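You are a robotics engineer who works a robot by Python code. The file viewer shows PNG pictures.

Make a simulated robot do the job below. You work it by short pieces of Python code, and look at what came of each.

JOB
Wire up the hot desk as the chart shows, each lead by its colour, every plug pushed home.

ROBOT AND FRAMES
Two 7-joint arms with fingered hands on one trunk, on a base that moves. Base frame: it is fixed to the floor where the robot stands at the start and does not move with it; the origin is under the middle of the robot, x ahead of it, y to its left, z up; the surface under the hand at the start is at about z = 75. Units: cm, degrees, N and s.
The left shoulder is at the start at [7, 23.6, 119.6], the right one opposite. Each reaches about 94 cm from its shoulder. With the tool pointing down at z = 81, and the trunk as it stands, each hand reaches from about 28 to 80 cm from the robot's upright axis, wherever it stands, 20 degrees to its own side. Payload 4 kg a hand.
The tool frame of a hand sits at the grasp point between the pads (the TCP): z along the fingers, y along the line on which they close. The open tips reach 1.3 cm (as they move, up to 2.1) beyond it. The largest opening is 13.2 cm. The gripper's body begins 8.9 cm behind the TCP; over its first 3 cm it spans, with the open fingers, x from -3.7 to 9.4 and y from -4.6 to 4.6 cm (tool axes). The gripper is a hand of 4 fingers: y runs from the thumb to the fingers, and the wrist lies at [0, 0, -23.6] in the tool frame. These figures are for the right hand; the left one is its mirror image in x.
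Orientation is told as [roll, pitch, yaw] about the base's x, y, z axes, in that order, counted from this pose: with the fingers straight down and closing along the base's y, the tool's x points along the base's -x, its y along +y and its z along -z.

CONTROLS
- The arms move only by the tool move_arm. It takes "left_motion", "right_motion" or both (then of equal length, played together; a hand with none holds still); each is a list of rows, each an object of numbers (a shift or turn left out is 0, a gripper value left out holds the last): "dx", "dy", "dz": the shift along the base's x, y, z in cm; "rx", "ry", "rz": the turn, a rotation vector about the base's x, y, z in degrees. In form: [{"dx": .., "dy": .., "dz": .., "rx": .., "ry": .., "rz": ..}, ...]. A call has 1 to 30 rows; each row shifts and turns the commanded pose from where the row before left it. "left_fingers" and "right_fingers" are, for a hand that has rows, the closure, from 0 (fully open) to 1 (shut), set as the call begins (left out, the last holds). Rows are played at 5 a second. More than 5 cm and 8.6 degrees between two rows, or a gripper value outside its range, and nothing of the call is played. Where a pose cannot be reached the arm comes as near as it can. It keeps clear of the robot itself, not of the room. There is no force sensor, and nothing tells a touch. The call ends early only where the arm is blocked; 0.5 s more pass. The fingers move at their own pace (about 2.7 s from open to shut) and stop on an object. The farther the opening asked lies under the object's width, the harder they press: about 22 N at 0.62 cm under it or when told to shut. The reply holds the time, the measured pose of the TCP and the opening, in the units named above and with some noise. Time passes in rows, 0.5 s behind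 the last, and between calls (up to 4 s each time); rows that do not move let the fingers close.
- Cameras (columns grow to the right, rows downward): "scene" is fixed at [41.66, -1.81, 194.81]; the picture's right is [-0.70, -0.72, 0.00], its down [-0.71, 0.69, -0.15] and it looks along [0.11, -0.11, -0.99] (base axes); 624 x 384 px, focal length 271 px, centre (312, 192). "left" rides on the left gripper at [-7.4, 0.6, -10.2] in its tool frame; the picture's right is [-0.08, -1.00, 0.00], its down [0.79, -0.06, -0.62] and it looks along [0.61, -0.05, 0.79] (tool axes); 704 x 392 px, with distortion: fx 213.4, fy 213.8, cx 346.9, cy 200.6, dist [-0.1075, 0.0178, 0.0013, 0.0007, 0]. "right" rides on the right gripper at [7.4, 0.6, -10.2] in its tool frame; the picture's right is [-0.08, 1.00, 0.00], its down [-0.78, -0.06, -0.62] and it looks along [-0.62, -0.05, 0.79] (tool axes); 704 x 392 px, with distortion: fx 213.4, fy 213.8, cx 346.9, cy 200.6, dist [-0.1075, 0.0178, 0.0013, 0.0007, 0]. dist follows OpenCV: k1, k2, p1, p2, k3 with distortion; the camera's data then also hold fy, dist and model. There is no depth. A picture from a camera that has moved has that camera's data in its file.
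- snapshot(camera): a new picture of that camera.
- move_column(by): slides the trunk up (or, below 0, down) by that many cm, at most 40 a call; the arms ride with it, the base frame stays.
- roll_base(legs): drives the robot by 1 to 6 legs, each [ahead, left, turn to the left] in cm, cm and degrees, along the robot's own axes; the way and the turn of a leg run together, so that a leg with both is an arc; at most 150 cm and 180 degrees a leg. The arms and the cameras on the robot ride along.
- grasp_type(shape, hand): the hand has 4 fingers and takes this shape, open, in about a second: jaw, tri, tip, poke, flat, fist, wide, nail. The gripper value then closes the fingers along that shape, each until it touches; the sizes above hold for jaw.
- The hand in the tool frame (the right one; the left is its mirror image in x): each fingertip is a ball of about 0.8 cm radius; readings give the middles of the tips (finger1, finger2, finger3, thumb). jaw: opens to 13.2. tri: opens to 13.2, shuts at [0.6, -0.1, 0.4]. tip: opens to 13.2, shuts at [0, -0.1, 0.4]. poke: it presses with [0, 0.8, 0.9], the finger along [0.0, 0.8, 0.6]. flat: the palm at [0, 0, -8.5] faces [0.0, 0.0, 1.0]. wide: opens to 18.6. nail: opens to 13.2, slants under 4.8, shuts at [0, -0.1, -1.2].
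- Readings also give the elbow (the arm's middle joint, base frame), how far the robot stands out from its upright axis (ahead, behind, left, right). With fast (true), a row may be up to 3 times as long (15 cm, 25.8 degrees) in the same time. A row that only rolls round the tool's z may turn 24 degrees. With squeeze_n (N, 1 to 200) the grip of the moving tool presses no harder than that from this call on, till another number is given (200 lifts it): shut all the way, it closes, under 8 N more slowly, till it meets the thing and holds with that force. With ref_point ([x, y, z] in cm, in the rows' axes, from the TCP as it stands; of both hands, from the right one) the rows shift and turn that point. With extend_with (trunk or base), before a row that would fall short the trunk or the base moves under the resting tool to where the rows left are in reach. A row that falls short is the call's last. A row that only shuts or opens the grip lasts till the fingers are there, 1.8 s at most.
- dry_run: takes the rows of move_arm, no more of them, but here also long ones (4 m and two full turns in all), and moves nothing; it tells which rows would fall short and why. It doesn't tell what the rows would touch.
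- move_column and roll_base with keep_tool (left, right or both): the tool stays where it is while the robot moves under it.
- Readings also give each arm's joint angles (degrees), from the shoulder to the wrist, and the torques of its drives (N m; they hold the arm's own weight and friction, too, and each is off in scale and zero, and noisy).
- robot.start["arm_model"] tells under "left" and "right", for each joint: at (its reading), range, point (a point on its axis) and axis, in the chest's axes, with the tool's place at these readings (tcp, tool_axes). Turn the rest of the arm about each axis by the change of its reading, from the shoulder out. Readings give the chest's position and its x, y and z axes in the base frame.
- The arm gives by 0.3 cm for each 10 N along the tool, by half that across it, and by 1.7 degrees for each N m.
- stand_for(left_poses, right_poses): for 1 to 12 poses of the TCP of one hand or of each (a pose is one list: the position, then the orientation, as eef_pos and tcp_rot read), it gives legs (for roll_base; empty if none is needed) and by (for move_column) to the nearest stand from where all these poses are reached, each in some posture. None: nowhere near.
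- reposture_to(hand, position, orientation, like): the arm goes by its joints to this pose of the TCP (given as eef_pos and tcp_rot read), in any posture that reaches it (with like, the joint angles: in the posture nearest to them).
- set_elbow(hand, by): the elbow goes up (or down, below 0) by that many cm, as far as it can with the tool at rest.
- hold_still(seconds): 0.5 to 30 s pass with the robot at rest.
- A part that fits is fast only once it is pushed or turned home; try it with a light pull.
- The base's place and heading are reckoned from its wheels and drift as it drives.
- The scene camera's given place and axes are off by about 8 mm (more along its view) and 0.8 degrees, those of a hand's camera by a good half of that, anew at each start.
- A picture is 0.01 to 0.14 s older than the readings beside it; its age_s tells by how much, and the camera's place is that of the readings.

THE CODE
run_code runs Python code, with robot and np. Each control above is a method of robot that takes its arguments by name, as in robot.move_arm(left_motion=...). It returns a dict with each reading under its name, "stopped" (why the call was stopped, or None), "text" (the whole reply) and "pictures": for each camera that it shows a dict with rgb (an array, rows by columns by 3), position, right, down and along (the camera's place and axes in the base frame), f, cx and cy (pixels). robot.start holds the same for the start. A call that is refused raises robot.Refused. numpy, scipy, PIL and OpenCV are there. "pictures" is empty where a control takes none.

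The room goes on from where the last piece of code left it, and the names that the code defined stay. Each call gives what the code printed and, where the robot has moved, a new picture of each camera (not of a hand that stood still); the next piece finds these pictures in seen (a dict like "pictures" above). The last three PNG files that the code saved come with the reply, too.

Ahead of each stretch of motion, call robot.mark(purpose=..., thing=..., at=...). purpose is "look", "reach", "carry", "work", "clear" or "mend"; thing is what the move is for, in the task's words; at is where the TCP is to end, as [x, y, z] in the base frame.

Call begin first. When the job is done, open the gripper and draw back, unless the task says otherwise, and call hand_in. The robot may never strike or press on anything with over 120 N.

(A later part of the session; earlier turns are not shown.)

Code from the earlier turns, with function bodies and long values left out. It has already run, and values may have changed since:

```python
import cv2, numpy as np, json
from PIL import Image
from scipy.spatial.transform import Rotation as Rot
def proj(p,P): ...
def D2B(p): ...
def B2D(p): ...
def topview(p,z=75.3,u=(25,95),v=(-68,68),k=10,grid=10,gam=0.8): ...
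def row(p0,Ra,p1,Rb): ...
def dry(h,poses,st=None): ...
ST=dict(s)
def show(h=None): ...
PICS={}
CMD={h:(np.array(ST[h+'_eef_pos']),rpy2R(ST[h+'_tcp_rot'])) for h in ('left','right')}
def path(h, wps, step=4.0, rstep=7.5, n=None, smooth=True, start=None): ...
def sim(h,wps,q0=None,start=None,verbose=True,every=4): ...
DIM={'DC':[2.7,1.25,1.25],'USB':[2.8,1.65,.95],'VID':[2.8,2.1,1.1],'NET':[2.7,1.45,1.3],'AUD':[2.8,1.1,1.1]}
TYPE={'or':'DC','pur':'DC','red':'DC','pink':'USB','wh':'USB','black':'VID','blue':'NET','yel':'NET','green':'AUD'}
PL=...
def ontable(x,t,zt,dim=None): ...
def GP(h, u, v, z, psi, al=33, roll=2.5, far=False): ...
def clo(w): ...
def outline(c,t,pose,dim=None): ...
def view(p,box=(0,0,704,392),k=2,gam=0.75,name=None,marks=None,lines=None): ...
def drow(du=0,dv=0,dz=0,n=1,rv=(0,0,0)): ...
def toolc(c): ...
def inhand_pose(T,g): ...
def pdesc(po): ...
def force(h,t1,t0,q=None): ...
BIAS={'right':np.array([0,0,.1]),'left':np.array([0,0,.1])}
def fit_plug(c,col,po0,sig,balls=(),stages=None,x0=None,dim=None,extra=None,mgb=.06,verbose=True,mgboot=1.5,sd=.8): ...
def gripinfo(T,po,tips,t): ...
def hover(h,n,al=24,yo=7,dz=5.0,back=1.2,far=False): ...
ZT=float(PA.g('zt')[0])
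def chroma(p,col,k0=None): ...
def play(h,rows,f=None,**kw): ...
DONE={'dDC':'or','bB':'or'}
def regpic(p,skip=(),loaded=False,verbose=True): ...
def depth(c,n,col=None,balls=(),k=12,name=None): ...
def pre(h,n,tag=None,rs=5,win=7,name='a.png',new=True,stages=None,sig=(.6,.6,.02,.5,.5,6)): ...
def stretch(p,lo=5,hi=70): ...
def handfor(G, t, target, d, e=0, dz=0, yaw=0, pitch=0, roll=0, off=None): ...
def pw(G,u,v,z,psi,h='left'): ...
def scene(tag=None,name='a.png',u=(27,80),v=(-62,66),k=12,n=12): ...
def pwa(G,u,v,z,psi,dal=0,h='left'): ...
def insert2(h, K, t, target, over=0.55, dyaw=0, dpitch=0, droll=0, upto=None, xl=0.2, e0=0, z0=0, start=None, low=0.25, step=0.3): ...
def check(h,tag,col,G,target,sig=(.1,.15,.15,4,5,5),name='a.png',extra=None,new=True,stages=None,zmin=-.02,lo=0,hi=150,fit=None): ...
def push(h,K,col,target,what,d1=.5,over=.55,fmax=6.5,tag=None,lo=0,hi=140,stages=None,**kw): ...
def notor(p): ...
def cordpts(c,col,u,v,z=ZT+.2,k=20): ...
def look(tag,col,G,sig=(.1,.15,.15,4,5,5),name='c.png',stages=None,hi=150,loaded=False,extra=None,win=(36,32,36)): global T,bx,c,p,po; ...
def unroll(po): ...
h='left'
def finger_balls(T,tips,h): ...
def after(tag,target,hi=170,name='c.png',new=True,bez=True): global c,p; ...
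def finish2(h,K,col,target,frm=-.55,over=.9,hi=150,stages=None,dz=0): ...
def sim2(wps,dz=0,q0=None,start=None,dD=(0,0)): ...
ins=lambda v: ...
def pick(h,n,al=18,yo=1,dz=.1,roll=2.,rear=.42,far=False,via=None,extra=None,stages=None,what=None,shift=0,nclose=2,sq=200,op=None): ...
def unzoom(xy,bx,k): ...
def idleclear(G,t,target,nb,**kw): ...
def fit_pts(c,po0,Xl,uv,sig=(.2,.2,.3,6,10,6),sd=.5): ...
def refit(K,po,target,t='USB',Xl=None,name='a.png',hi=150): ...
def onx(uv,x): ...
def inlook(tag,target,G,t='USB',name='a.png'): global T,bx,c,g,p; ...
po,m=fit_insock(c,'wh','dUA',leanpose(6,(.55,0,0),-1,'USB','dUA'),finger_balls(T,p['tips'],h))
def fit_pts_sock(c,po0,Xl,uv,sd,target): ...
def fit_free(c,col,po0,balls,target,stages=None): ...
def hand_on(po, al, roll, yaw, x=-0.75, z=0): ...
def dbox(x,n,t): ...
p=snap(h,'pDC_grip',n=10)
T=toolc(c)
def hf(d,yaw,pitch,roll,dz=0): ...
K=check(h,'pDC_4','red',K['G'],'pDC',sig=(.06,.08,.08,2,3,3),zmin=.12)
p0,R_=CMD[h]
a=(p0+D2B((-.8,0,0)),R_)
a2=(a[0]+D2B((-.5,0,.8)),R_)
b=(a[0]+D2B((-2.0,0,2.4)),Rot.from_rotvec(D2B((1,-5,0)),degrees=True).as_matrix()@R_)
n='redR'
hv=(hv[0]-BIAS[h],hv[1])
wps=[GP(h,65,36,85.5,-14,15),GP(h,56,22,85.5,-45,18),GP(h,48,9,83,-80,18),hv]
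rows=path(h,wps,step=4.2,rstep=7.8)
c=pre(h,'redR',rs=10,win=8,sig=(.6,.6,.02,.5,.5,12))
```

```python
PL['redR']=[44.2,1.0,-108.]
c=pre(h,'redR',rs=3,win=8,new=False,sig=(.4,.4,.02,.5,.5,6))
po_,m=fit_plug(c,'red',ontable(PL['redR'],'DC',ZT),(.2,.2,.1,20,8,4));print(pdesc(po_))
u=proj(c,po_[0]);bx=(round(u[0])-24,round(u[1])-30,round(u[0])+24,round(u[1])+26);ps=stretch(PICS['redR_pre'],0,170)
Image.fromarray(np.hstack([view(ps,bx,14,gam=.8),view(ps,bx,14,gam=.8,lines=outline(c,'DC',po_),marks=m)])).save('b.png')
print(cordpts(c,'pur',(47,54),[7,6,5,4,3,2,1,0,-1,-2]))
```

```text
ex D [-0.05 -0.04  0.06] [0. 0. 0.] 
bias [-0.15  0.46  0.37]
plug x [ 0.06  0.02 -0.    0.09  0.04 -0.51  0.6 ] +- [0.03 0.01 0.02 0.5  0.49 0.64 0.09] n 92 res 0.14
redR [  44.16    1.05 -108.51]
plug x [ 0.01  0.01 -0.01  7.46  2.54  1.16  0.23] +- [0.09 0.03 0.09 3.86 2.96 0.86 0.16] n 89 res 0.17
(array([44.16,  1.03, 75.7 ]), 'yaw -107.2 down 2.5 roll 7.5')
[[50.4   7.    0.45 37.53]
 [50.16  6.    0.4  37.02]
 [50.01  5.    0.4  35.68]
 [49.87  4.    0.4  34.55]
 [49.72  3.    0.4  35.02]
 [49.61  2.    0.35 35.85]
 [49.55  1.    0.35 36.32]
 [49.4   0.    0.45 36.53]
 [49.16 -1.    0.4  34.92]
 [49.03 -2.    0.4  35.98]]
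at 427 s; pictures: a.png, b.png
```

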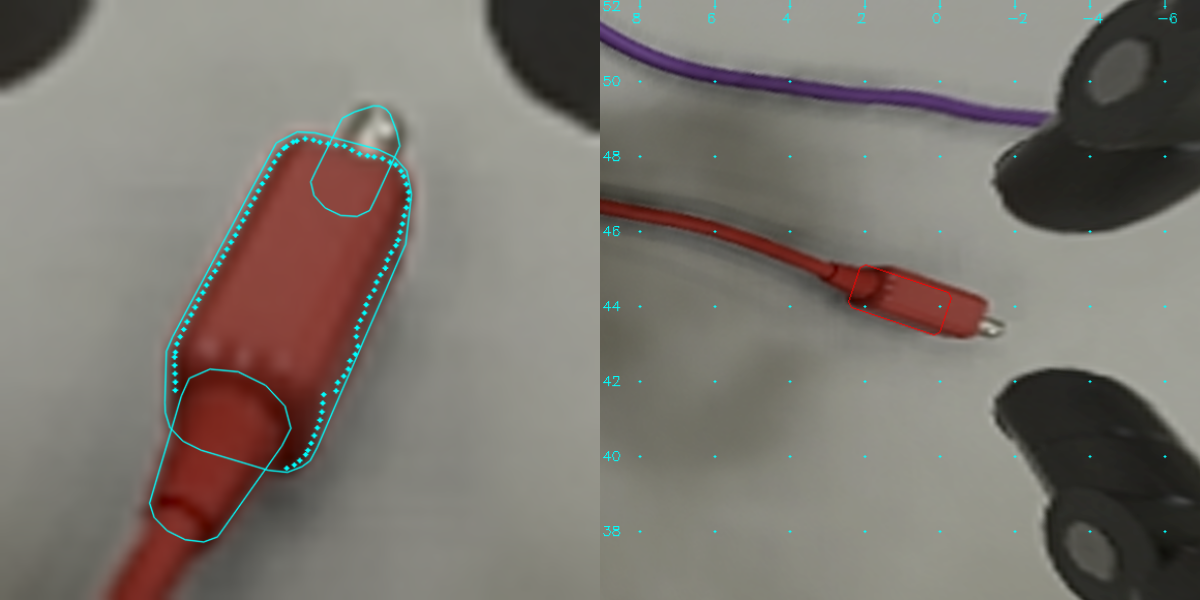

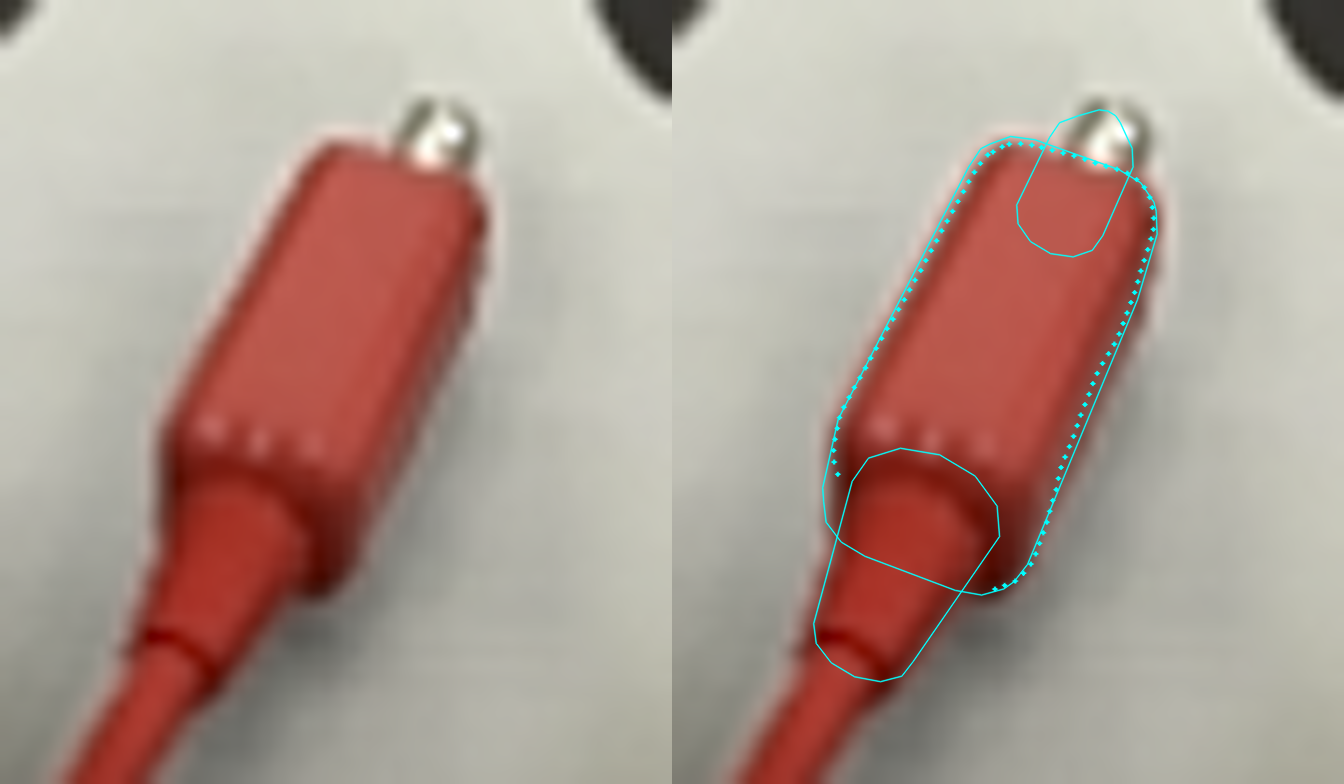

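```python
G=pick(h,'redR',al=18,yo=0,dz=0,roll=2.5,rear=.55,what='other red plug',sq=5,shift=0)
```

```text
left err [-0.18  0.45  0.52] [-0.41  0.1   0.4 ] w 2.13
force [ 0.1  0.8 -2.6]
left err [-0.06  0.41  0.56] [-0.46 -0.08  0.26] w 0.78
[[-2.29, 9.08, -0.33], [0.01, 1.2, 0.53], [2.31, 8.7, -0.26], [-0.06, -1.39, 0.31]] force [-0.9  1.4 -1. ]
ex D [ 0.03 -0.12  0.17] [0. 0. 0.] 
lag [ 0.03 -0.12  0.17]
plug x [ 0.08 -0.07  0.09  0.69  0.74 -0.08  0.33] +- [0.06 0.01 0.04 2.65 1.36 0.62 0.13] n 70 res 0.07
(array([44.13,  0.97, 75.8 ]), 'yaw -108.6 down 0.7 roll 0.7') half height 0.6
tips in plug frame (from front) [array([-1.94, -1.12,  0.33]), array([-2.09,  1.47,  0.38]), array([ 0.23, -7.58,  1.53]), array([-4.12, -7.68,  0.03])]
at 430 s; pictures: scene, left, a.png
```

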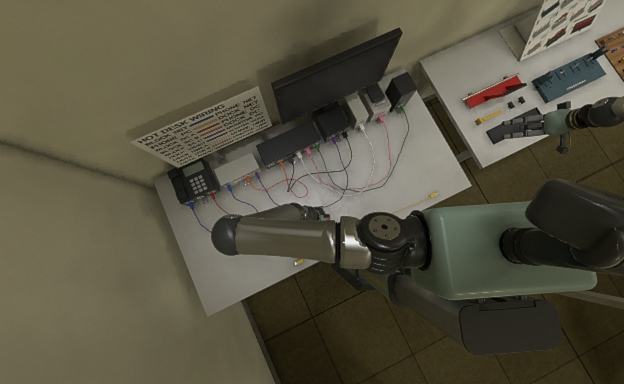

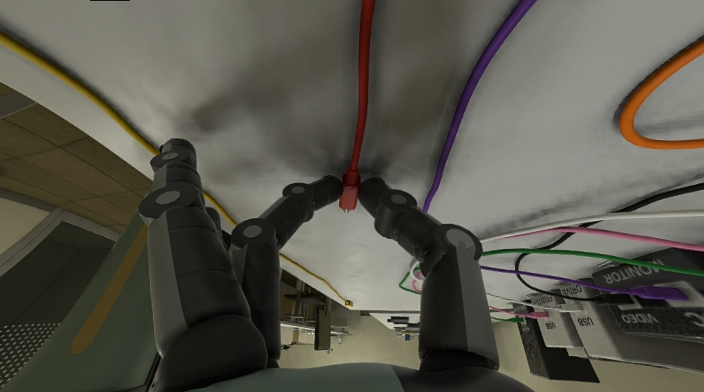

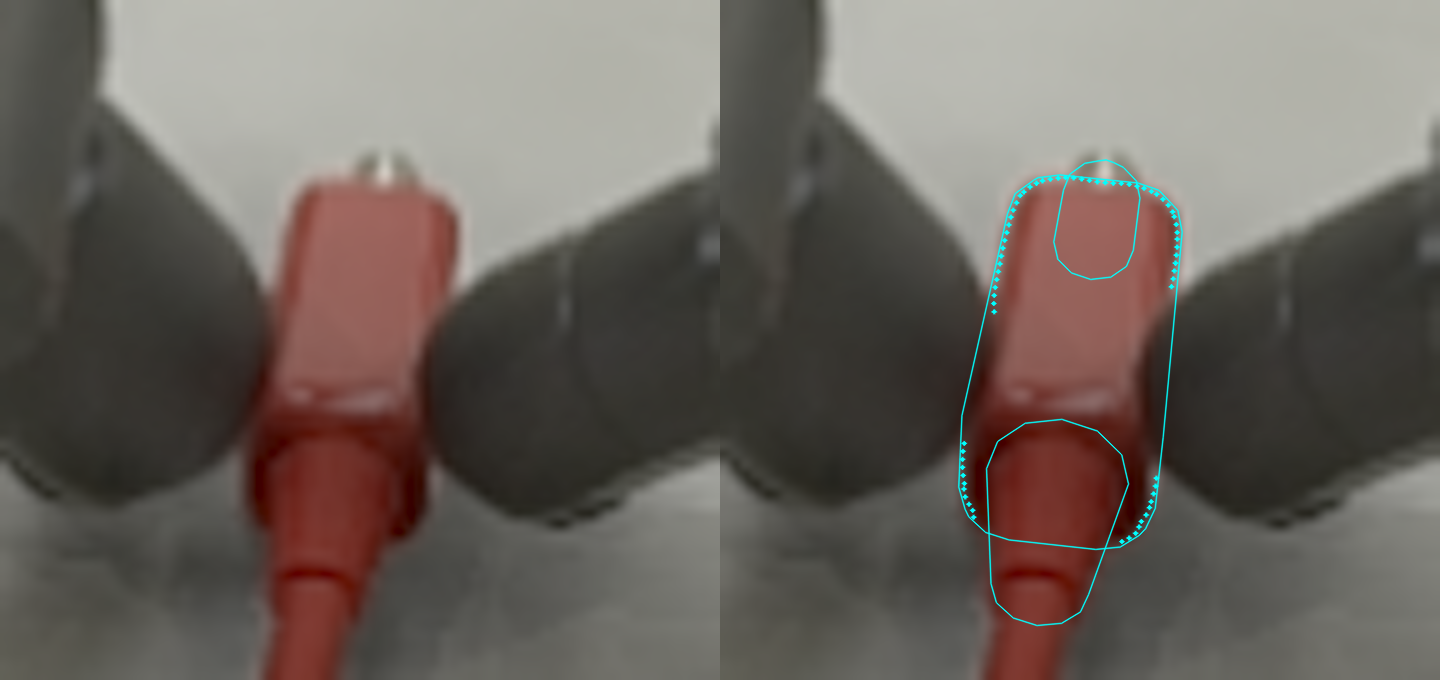

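```python
BIAS[h]=D2B((-.1,.43,.35))
T_=toolc(regpic(PICS['redR_shut'],loaded=True,verbose=False));po_=unroll(inhand_pose(T_,G));G=(G[0],T_[1].T@po_[1])
tgt=pw(G,49.68,2.6,76.5,-97.5);st=(CMD[h][0]+[0,0,1.2],CMD[h][1])
robot.mark(purpose='carry',thing='other red plug',at=tgt[0].tolist())
rows=drow(dz=.5)+drow(dz=.7)+path(h,[(tgt[0]+D2B((-1.0,-.3,.45)),tgt[1]),tgt],step=2.0,start=st)
print(len(rows));play(h,rows)
G1=look('redR_l1','red',G,sig=(.08,.12,.12,4,5,5))
print(cordpts(c,'pur',(47.5,52),[8,7,6,5.5,5,-1.5,-2,-3,-4]))
```

```text
5
left err [0.1  0.65 0.33] [-0.36 -0.24 -0.16] w 0.66
ex D [ 0.03  0.1  -0.03] [0. 0. 0.] 
lag [ 0.03  0.1  -0.03] [[-2.29, 9.0, -0.27], [-0.03, 1.16, 0.56], [2.3, 9.05, -0.31], [-0.1, -1.36, 0.49]]
plug x [ 0.03 -0.05 -0.02 -0.22  1.3   0.02  0.37] +- [0.07 0.01 0.05 2.79 1.63 0.75 0.15] n 64 res 0.12
(array([49.66,  2.67, 76.45]), 'yaw -97.6 down 0.9 roll 0.1')
tips in plug frame (from front) [array([-2.  , -1.04,  0.28]), array([-2.1 ,  1.48,  0.23])]
[[ 5.093e+01  8.000e+00  4.000e-01  3.178e+01]
 [ 5.051e+01  7.000e+00  4.000e-01  3.060e+01]
 [ 5.035e+01  6.000e+00  2.000e-01  2.605e+01]
 [ 5.026e+01  5.500e+00  3.000e-01  1.254e+01]
 [ 5.009e+01  5.000e+00  4.000e-01  7.400e+00]
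 [ 4.899e+01 -1.500e+00  1.000e-01  2.000e-02]
 [ 4.906e+01 -2.000e+00  3.000e-01  2.614e+01]
 [ 4.899e+01 -3.000e+00  3.500e-01  3.527e+01]
 [ 4.890e+01 -4.000e+00  3.500e-01  3.531e+01]]
at 432 s; pictures: scene, left, c.png
```

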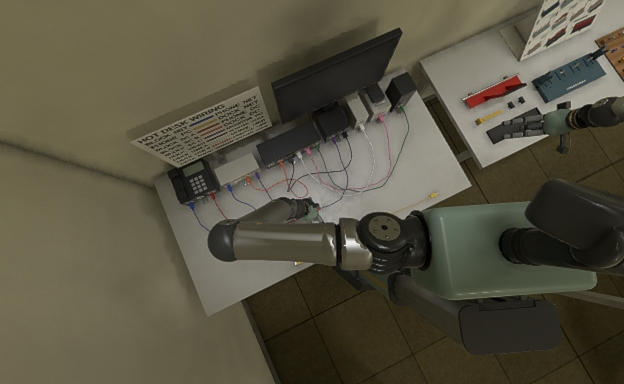

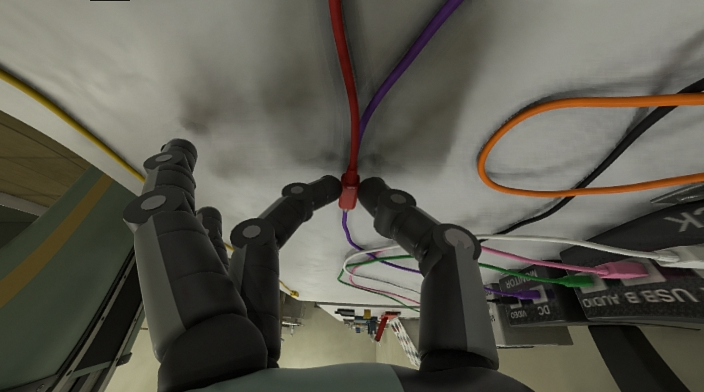

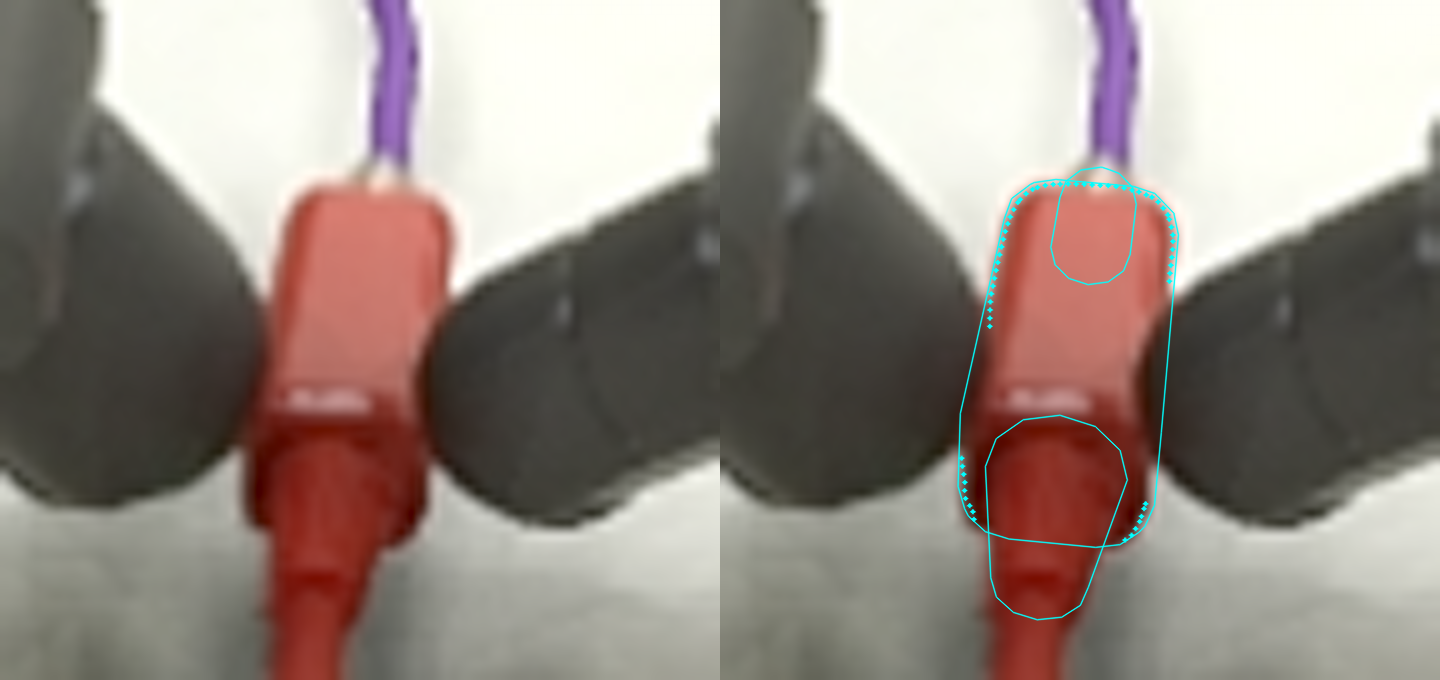

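```python
t0=ST[h+'_joint torques']
robot.mark(purpose='work',thing='other red plug',at=(CMD[h][0]+[0,0,-.95]).tolist())
play(h,drow(du=.1,dz=-.25)+drow(dz=-.25)+drow(dz=-.25)+drow(dz=-.22),1.0,squeeze_n=3);print(force(h,ST[h+'_joint torques'],t0)[0],ST[h+'_fingertips'])
G2=look('redR_l2','red',(G1[0]+[0,0,-.2],G1[1]),sig=(.1,.15,.25,6,8,5),loaded=True)
```

```text
left err [0.02 0.42 0.74] [-0.59 -0.5   0.34] w 0.8
[ -0.2  -0.7 -11. ] [[-2.29, 9.0, -0.27], [-0.01, 1.26, 0.64], [2.3, 9.05, -0.31], [0.01, -1.26, 0.36]]
ex D [0.06 0.1  0.23] [0. 0. 0.] 
lag [0.06 0.1  0.23] [[-2.29, 9.0, -0.27], [-0.01, 1.26, 0.64], [2.3, 9.05, -0.31], [0.01, -1.26, 0.36]]
plug x [ 0.03 -0.08 -0.14  2.62  0.33  0.72  0.3 ] +- [0.09 0.01 0.07 2.96 1.82 0.72 0.15] n 66 res 0.1
(array([49.73,  2.72, 75.79]), 'yaw -96.2 down 1.3 roll 3.1')
tips in plug frame (from front) [array([-1.93, -1.05,  0.22]), array([-1.99,  1.49,  0.27])]
at 433 s; pictures: scene, left, c.png
```

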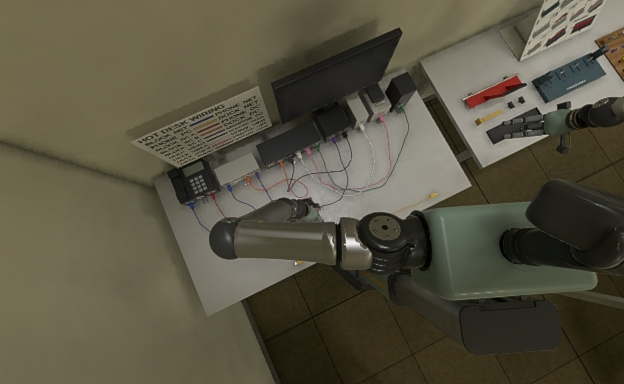

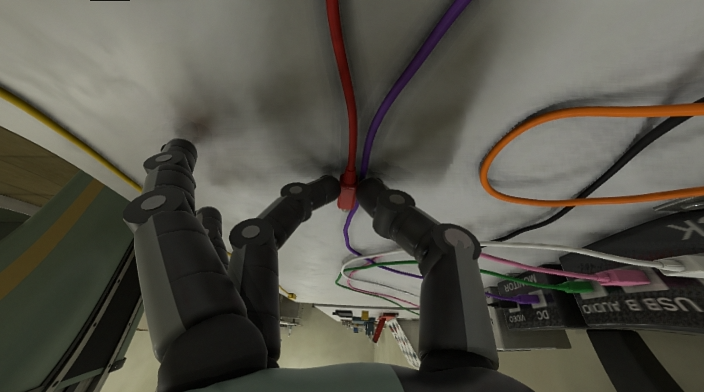

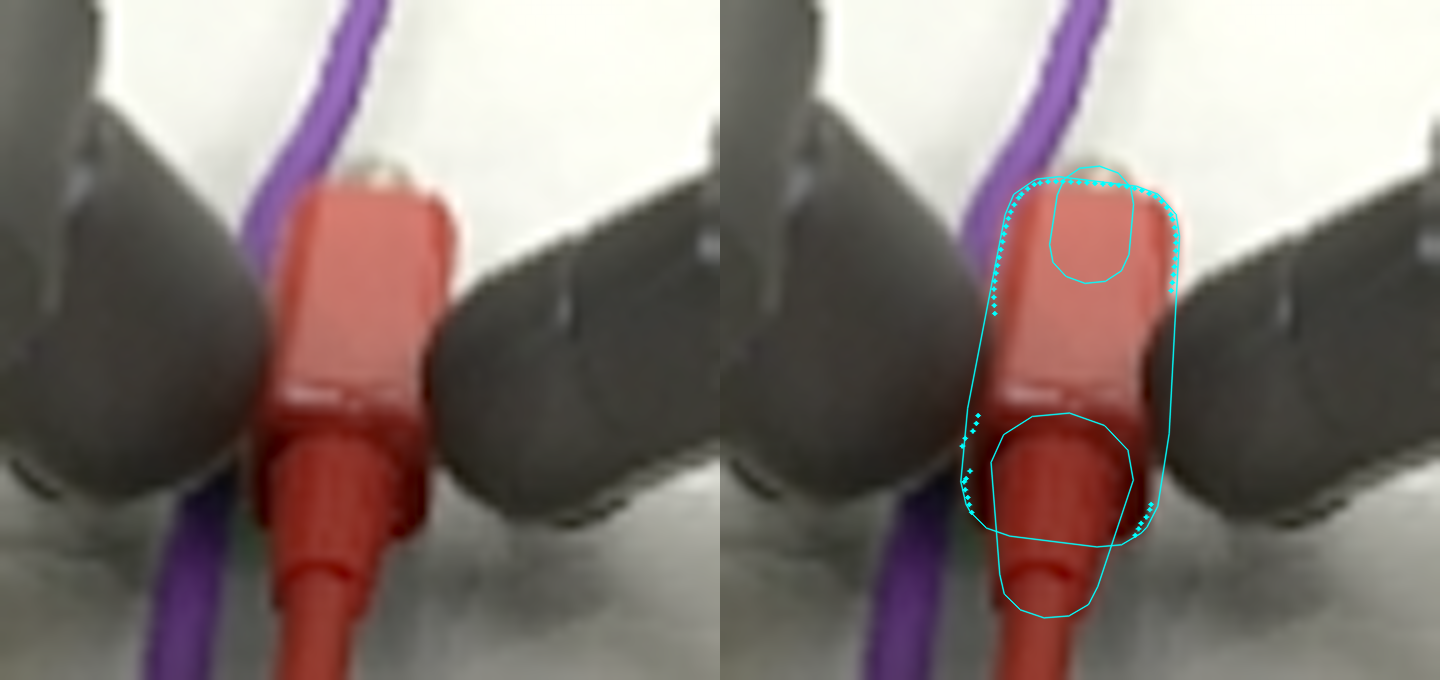

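```python
tgt=pw(G1,50.75,2.7,76.55,-65);st=(CMD[h][0]+[0,0,1.05],CMD[h][1])
robot.mark(purpose='mend',thing='other red plug',at=tgt[0].tolist())
rows=drow(dz=.45)+drow(dz=.6)+path(h,[tgt],step=2.0,rstep=8.2,start=st)
print(len(rows));play(h,rows,1.0,squeeze_n=4.5)
G3=look('redR_l3','red',G2,sig=(.08,.12,.12,4,5,5))
print(cordpts(c,'pur',(47.5,53),[8,7,6,5.5,5,4.5,4,1.5,1,.5,0,-.5,-1,-2,-3]))
print([B2D(T[0]+T[1]@p['tips'][i]).round(2) for i in range(4)])
Image.fromarray(topview(c,z=ZT+.2,u=(44,57),v=(-4,9),k=50,grid=1)).save('a.png')
```

```text
6
left err [-0.01  0.6   0.14] [-0.31 -0.35  0.3 ] w 0.76
ex D [-0.07  0.04 -0.07] [ 0. -0.  0.] dNET(0.87)[0.8 0.6]
lag [-0.07  0.04 -0.07] [[-2.29, 9.0, -0.27], [0.01, 1.21, 0.61], [2.3, 9.05, -0.31], [-0.05, -1.38, 0.41]]
plug x [ 0.01  0.08 -0.06  0.51 -0.76 -0.55  0.36] +- [0.07 0.01 0.05 2.53 1.58 0.63 0.14] n 71 res 0.13
(array([50.68,  2.76, 76.47]), 'yaw -64.6 down -0.8 roll 3.3')
tips in plug frame (from front) [array([-1.92, -1.08,  0.32]), array([-2.05,  1.52,  0.25])]
[[51.29  8.    0.55 34.69]
 [50.93  7.    0.5  31.56]
 [50.7   6.    0.45 33.44]
 [50.62  5.5   0.4  34.62]
 [50.57  5.    0.45 36.51]
 [50.53  4.5   0.45 34.26]
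 [50.56  4.    0.25 22.56]
 [51.4   1.5   1.2   6.11]
 [51.74  1.    1.1   6.02]
 [51.97  0.5   1.25  6.74]
 [52.2   0.    1.25  6.92]
 [52.37 -0.5   1.25  6.45]
 [52.22 -1.    0.5   3.78]
 [ 0.   -2.    0.    0.  ]
 [ 0.   -3.    0.    0.  ]]
[array([41.33,  1.75, 76.99]), array([49.41,  2.87, 76.72]), array([43.17, -2.11, 78.66]), array([51.7 ,  4.11, 76.8 ])]
at 434 s; pictures: scene, left, c.png, a.png
```

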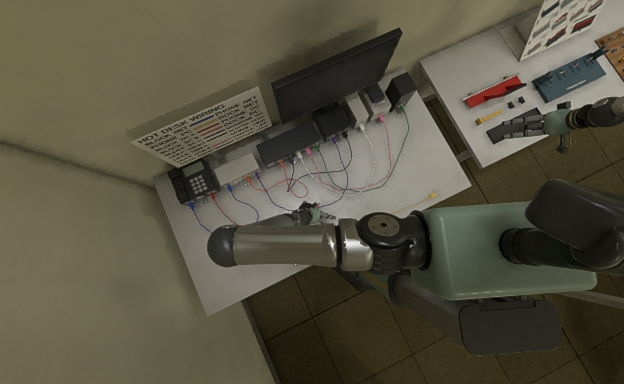

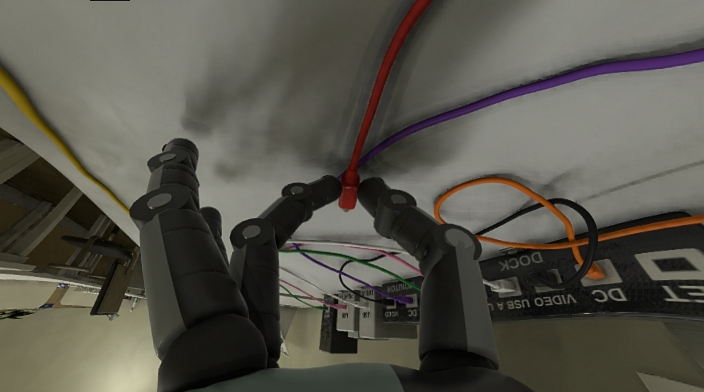

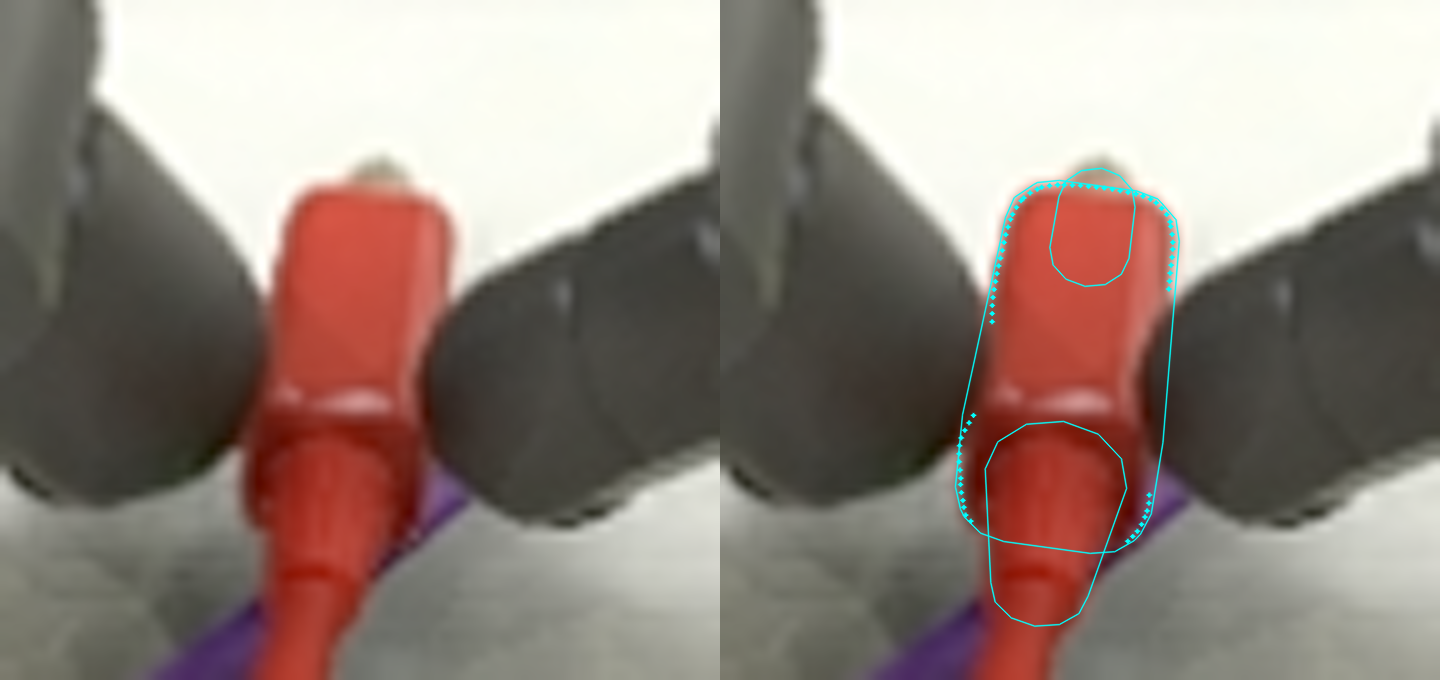

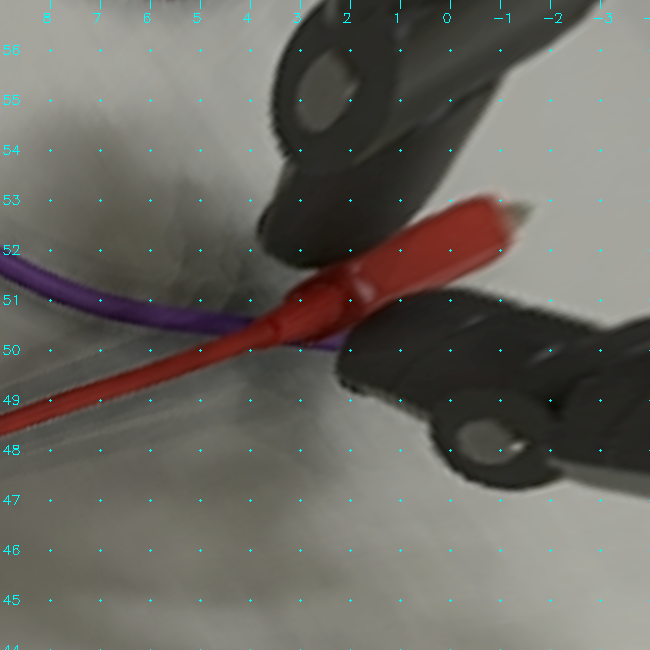

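```python
t0=ST[h+'_joint torques']
robot.mark(purpose='work',thing='other red plug',at=(CMD[h][0]+[0,0,-1.0]).tolist())
play(h,drow(du=-.13,dz=-.25)+drow(dz=-.25)+drow(dz=-.25)+drow(dz=-.22),1.0,squeeze_n=3);print(force(h,ST[h+'_joint torques'],t0)[0],ST[h+'_fingertips'])
G4=look('redR_l4','red',(G3[0]+[0,0,-.2],G3[1]),sig=(.1,.15,.25,6,8,5),loaded=True)
```

```text
left err [-0.16  0.54  0.51] [-0.37 -0.69  0.3 ] w 0.81
[-0.2  0.4 -6.4] [[-2.29, 9.0, -0.27], [0.01, 1.2, 0.5], [2.3, 9.05, -0.31], [0.04, -1.36, 0.31]]
ex D [0.06 0.12 0.16] [0. 0. 0.] dNET(0.64)[-0.9  1. ]
lag [0.06 0.12 0.16] [[-2.29, 9.0, -0.27], [0.01, 1.2, 0.5], [2.3, 9.05, -0.31], [0.04, -1.36, 0.31]]
plug x [ 0.07 -0.06  0.34 -0.16 -6.81  2.55  0.3 ] +- [0.09 0.02 0.07 2.72 2.88 1.54 0.17] n 67 res 0.15
(array([50.61,  2.82, 76.27]), 'yaw -62.5 down -7.8 roll 3.4')
tips in plug frame (from front) [array([-2.01, -0.98, -0.02]), array([-1.95,  1.59, -0.06])]
at 437 s; pictures: scene, left, c.png
```

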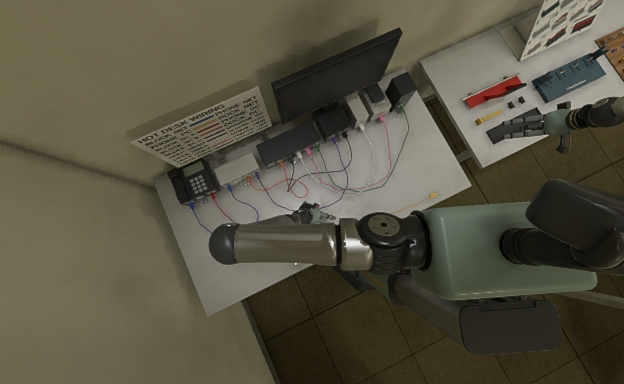

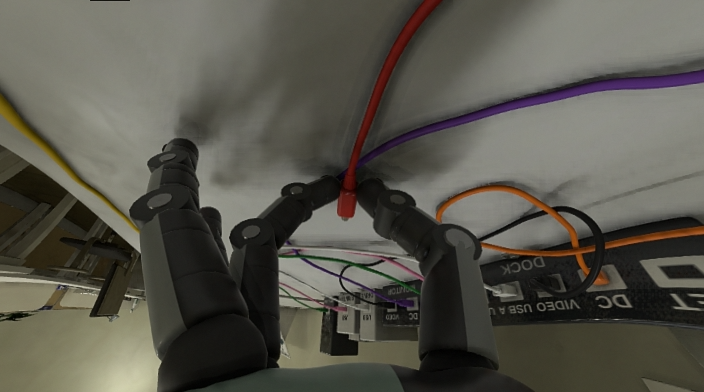

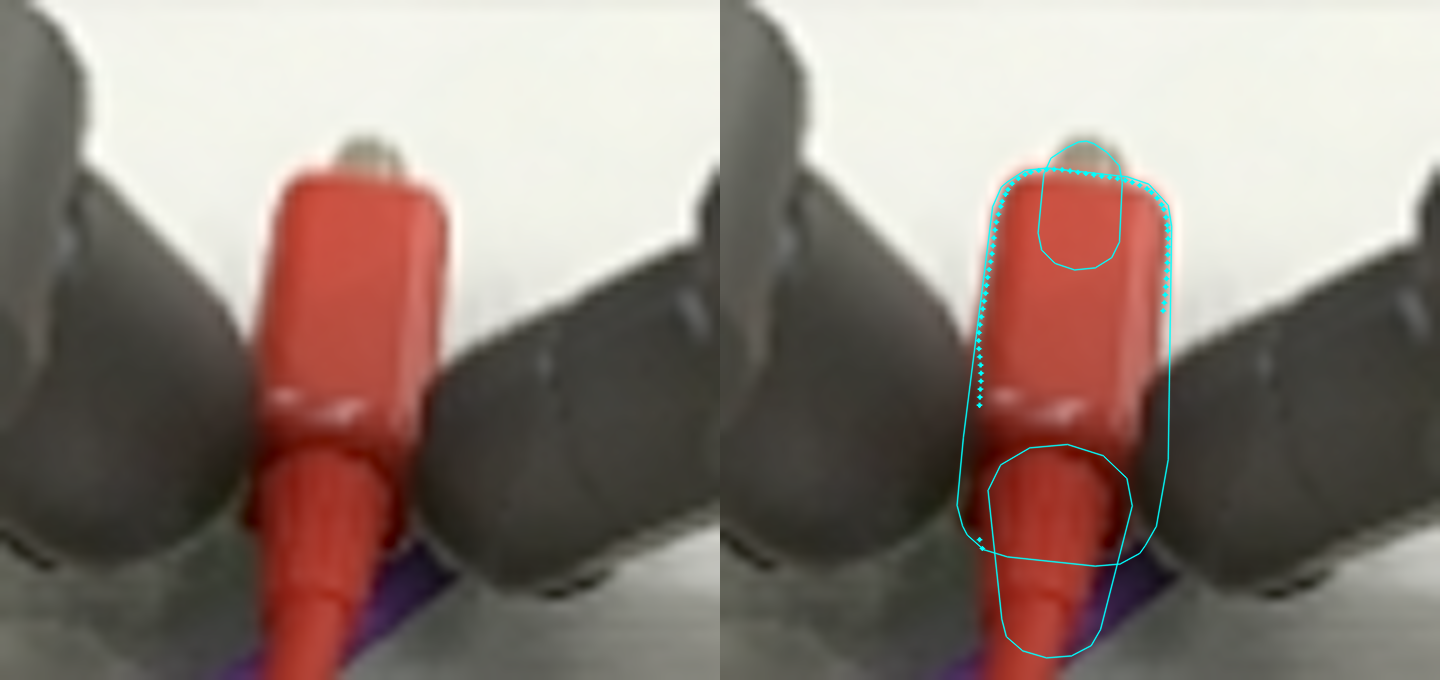

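```python
po_=unroll(inhand_pose(T,G4));G=(G4[0],T[1].T@po_[1]);BIAS[h]=D2B((-.1,.55,.28))
for kw in(dict(yaw=-2,roll=0),dict(yaw=-2,roll=-2),dict(yaw=-2,roll=-3.5)):
    P_,R_=handfor(G,'DC','bA',1.0,off=np.zeros(3),**kw);f_=lambda x:B2D(P_+R_@np.array(x)).round(2)
    print(kw,'far',f_([2.3,7.8,.38]),'near',f_([-2.3,7.8,.38]),'thumb',f_([0,-1.2,.33]),'knuckle',f_([0,-2.4,-1.25]))
pp=handfor(G,'DC','bA',-.8,yaw=-2,roll=-2)
st=(CMD[h][0]+[0,0,2.2],CMD[h][1])
w=[pwa(G,51.5,8,81.5,-45,-6),pwa(G,55,18,83,-22,-5),pwa(G,62.5,26.5,82.8,-6,-3),pwa(G,68.5,28.7,81.8,-2,0)]
print(dry(h,[st]+w+[pp,(pp[0]+D2B((3,0,0)),pp[1])],ST)['text'][:30]);sim(h,[st]+w+[pp],every=5)
rows=drow(dz=.55)+drow(dz=.65)+drow(dz=1.0)+path(h,w,step=3,start=st);print(len(rows))
robot.mark(purpose='carry',thing='other red plug to BLOCK DC A',at=pp[0].tolist())
play(h,rows,1.0,squeeze_n=200);show(h)
G5=look('redR_l5','red',G,sig=(.1,.15,.15,5,6,5))
```

```text
{'yaw': -2, 'roll': 0} far [75.89 21.23 80.05] near [71.42 21.52 79.02] thumb [74.29 30.35 79.3 ] knuckle [74.02 31.62 80.8 ]
{'yaw': -2, 'roll': -2} far [75.89 21.26 80.32] near [71.42 21.51 79.28] thumb [74.29 30.35 79.25] knuckle [74.02 31.67 80.7 ]
{'yaw': -2, 'roll': -3.5} far [75.89 21.29 80.51] near [71.42 21.52 79.47] thumb [74.29 30.35 79.21] knuckle [74.02 31.71 80.63]
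every row is in reach
left fin
0 [  48.   91. -123.  122.    0.  -17.  -37.] 0.0 [ 45.  30. 132.]
5 [  50.  107. -121.  119.   -2.  -12.  -10.] 0.0 [ 39.  32. 139.]
10 [  56.   95. -110.   88.  -23.    3.   14.] 0.0 [ 45.  30. 134.]
11 [  56.   88. -111.   79.  -22.    9.   15.] 0.0 [ 48.  29. 132.]
15
left err [-0.1   0.67  0.27] [ 0.43 -0.52  0.26] w 0.78
left D [67.69 29.09 82.16] rpy [1.4, 13.5, 158.6] w 0.78 q [51.6, 98.3, -106.8, 92.1, -21.6, 1.7, 13.7] el [ 43.  30. 136.]
ex D [ 0.09  0.05 -0.03] [-0.02 -0.01  0.  ] dNET(0.36)[ 2.5 -3.2] bA(0.98)[0.1 0. ] pPC(0.99)[-0.1 -0. ]
lag [ 0.09  0.05 -0.03] [[-2.25, 7.8, 0.38], [0.01, 1.2, 0.5], [2.34, 8.2, 0.32], [0.04, -1.36, 0.31]]
plug x [ 0.03  0.03 -0.03  1.64 -1.62  1.88  0.29] +- [0.09 0.01 0.08 2.73 2.41 0.78 0.18] n 67 res 0.17
(array([68.62, 28.78, 81.74]), 'yaw 0.0 down -1.9 roll 1.9')
tips in plug frame (from front) [array([-2.07, -0.98,  0.  ]), array([-1.92,  1.58,  0.04])]
at 440 s; pictures: scene, left, c.png
```

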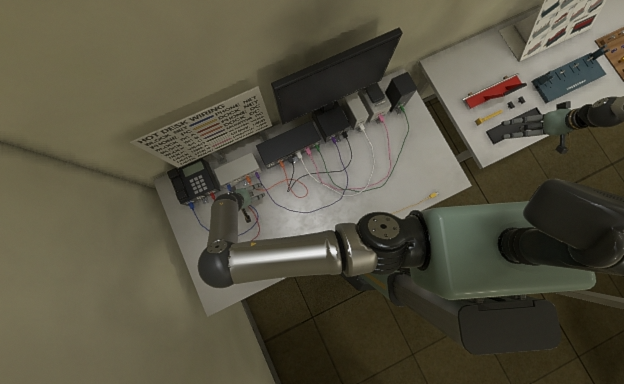

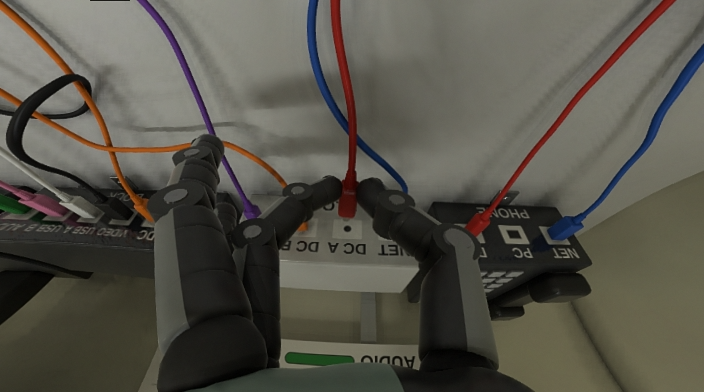

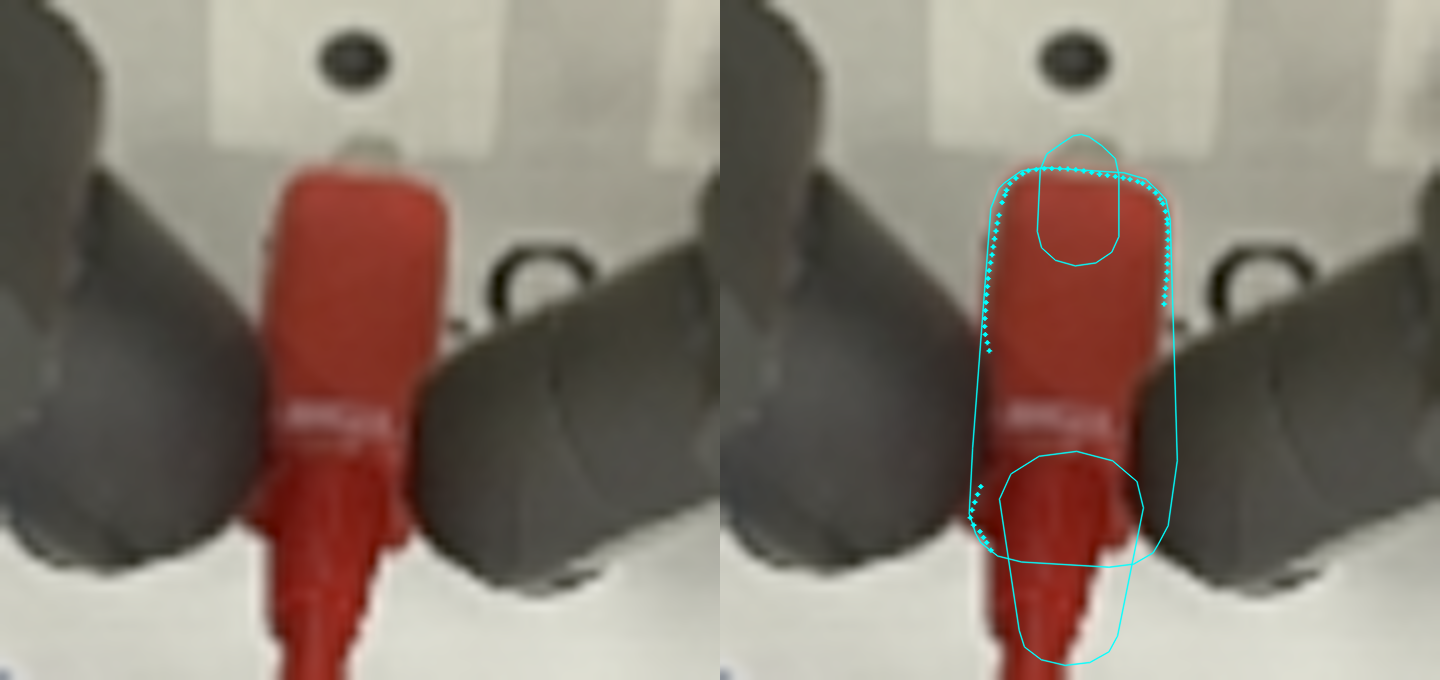

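```python
def bootfix(c,col,po,t):
    L=DIM[t][0];A=np.clip(chroma(c,col),0,None).astype(np.float32);ys=np.linspace(-.8,.8,65);es=[]
    for x in(-L/2-.55,-L/2-.75,-L/2-.95):
        uv=proj(c,po[0]+np.c_[np.full(65,x),ys,np.zeros(65)]@po[1].T).astype(np.float32);a=cv2.remap(A,uv[:,0][None],uv[:,1][None],cv2.INTER_LINEAR)[0]
        w_=(a>.45*a.max())*1.;es.append((w_@ys)/w_.sum()/(L/2-x))
    th=-np.degrees(np.median(es));Rr=Rot.from_rotvec(po[1][:,2]*th,degrees=True).as_matrix();f_=po[0]+po[1][:,0]*L/2
    return (f_+Rr@(po[0]-f_),Rr@po[1]),th
def fit_boot(col,T,p,sig=(.08,.12,.1,4,5,5)):
    def fit(c,po0):
        t=TYPE[col];balls=[(C,r_+.12) for C,r_ in finger_balls(toolc(c),p()['tips'],h)]
        po,m=fit_plug(c,col,po0,sig,balls,verbose=False)
        for i in range(2):
            po,th=bootfix(c,col,po,t);s2=np.array(sig,float);s2[5]=.3;po,m=fit_plug(c,col,po,s2,balls,verbose=i==1)
        return po
    return fit
po7=fit_boot('red',T,lambda:p)(c,po);print(pdesc(po7));gripinfo(T,po7,[p['tips'][1],p['tips'][3]],'DC')
po7=unroll(po7);G=(T[1].T@(po7[0]-T[0]),T[1].T@po7[1])
for kw in(dict(yaw=-3.5,roll=-2),dict(yaw=-4.5,roll=-2)):
    P_,R_=handfor(G,'DC','bA',1.0,off=np.zeros(3),**kw);f_=lambda x:B2D(P_+R_@np.array(x)).round(2)
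    print(kw,'far',f_([2.3,7.8,.38]),'near',f_([-2.3,7.8,.38]),'thumb',f_([0,-1.3,.33]),'knuckle',f_([0,-2.45,-1.25]))
pp=handfor(G,'DC','bA',-.8,yaw=-4,roll=-2.3)
play(h,path(h,[(pp[0]+D2B((-1.3,0,1.0)),pp[1]),pp],step=1.7));show(h)
K=check(h,'bA_1','red',G,'bA',fit=fit_boot('red',None,lambda:PICS['bA_1']),hi=190)
```

```text
plug x [ 0.03 -0.   -0.01  0.59  0.42  0.05  0.37] +- [0.07 0.01 0.06 2.77 2.36 0.29 0.14] n 59 res 0.1
(array([68.72, 28.83, 81.72]), 'yaw -3.1 down 0.5 roll 4.7')
tips in plug frame (from front) [array([-2.11, -1.07,  0.04]), array([-2.1 ,  1.49, -0.04])]
{'yaw': -3.5, 'roll': -2} far [75.72 21.24 80.35] near [71.26 21.52 79.26] thumb [74.18 30.44 79.29] knuckle [73.9  31.71 80.75]
{'yaw': -4.5, 'roll': -2} far [75.59 21.27 80.35] near [71.13 21.63 79.26] thumb [74.2  30.5  79.29] knuckle [73.95 31.77 80.75]
left err [-0.04  0.46  0.18] [ 0.13 -0.43  0.21] w 0.76
left D [72.27 29.13 79.59] rpy [3.8, 14.2, 158.0] w 0.76 q [50.8, 89.9, -106.5, 79.7, -19.7, 9.0, 13.9] el [ 47.  29. 132.]
ex D [ 0.15 -0.05 -0.12] [-0.02  0.   -0.03] dNET(0.38)[-3.2 -1.6] bA(0.93)[0. 0.] pPC(0.98)[-0.  0.]
bA hole offset [-0.01   0.006] res 0.004 
lag [ 0.15 -0.05 -0.13]
plug x [ 0.02  0.   -0.01  0.55  0.15  0.01  0.29] +- [0.07 0.01 0.07 2.92 4.02 0.3  0.14] n 54 res 0.08
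(array([73.33, 28.95, 79.1 ]), 'yaw -4.4 down -0.3 roll 0.7') front-sock [-1.6   0.04 -0.18] tip-sock [-0.61 -0.04 -0.17]
idle tip [74.   20.83 80.36] clear when home -0.14
tips in plug frame (from front) [array([-2.15, -1.03,  0.11]), array([-2.19,  1.39,  0.05])]
at 442 s; pictures: scene, left, a.png
```

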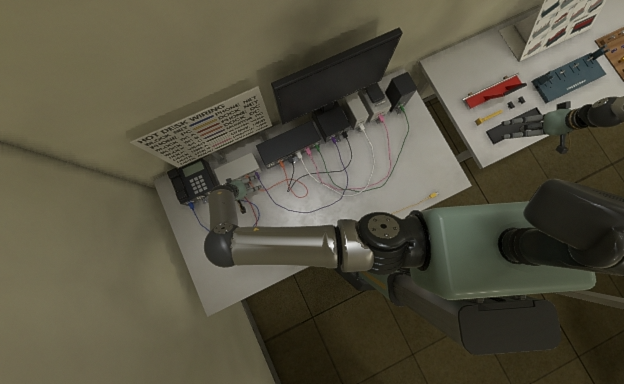

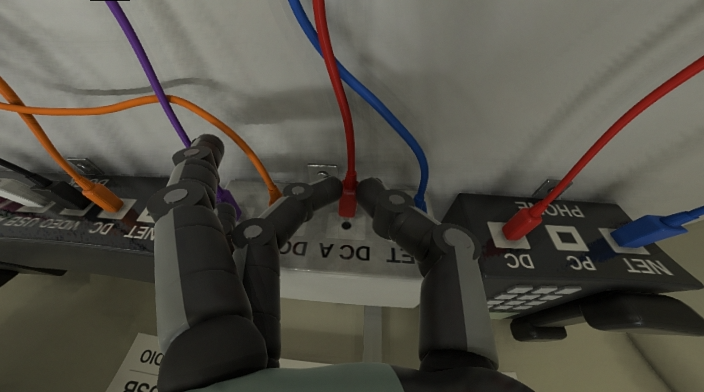

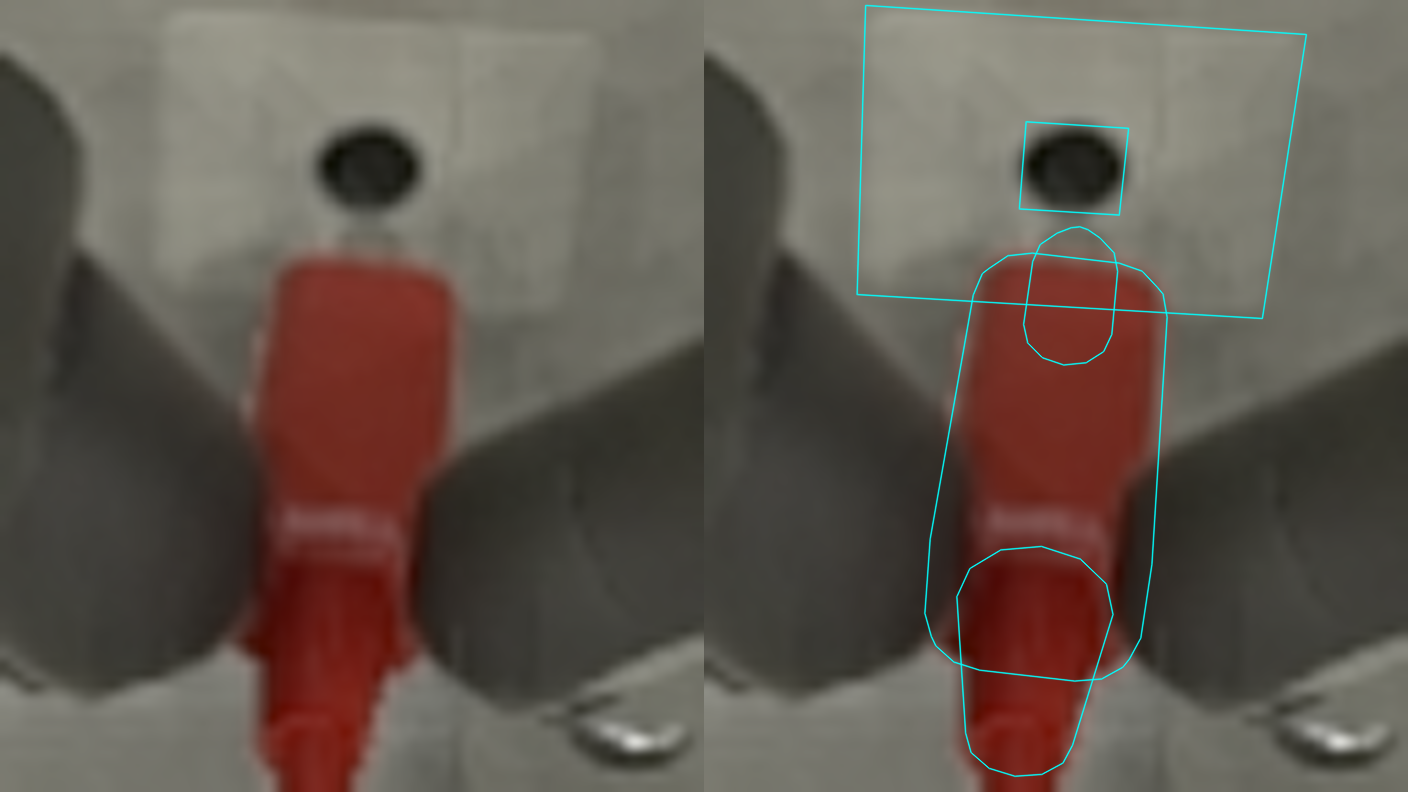

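```python
rows,e=insert2(h,K,'DC','bA',upto=-.15,z0=-.05,dyaw=.5)
play(h,rows)
K=check(h,'bA_2','red',K['G'],'bA',fit=fit_boot('red',None,lambda:PICS['bA_2'],sig=(.04,.08,.05,2,2,2)),hi=190,zmin=.1)
```

```text
left err [0.02 0.46 0.1 ] [ 0.14 -0.33  0.11] w 0.75
ex D [ 0.14 -0.19 -0.11] [-0.04 -0.   -0.06] dNET(0.47)[0.8 0.6] bA(0.62)[ 0.4 -1.2] pPC(0.98)[-0.1  0. ]
bA hole offset [-0.055 -0.005] res 0.004 
lag [ 0.14 -0.16 -0.11]
plug x [ 0.    0.   -0.    0.25 -0.09  0.01  0.3 ] +- [0.03 0.01 0.03 1.76 1.55 0.29 0.13] n 56 res 0.09
(array([73.79, 28.85, 79.22]), 'yaw -4.0 down -1.0 roll 1.7') front-sock [-1.15 -0.04 -0.04] tip-sock [-0.15 -0.12 -0.03]
idle tip [74.42 20.89 80.47] clear when home -0.11
tips in plug frame (from front) [array([-2.15, -1.09,  0.12]), array([-2.17,  1.44,  0.13])]
at 443 s; pictures: scene, left, a.png
```

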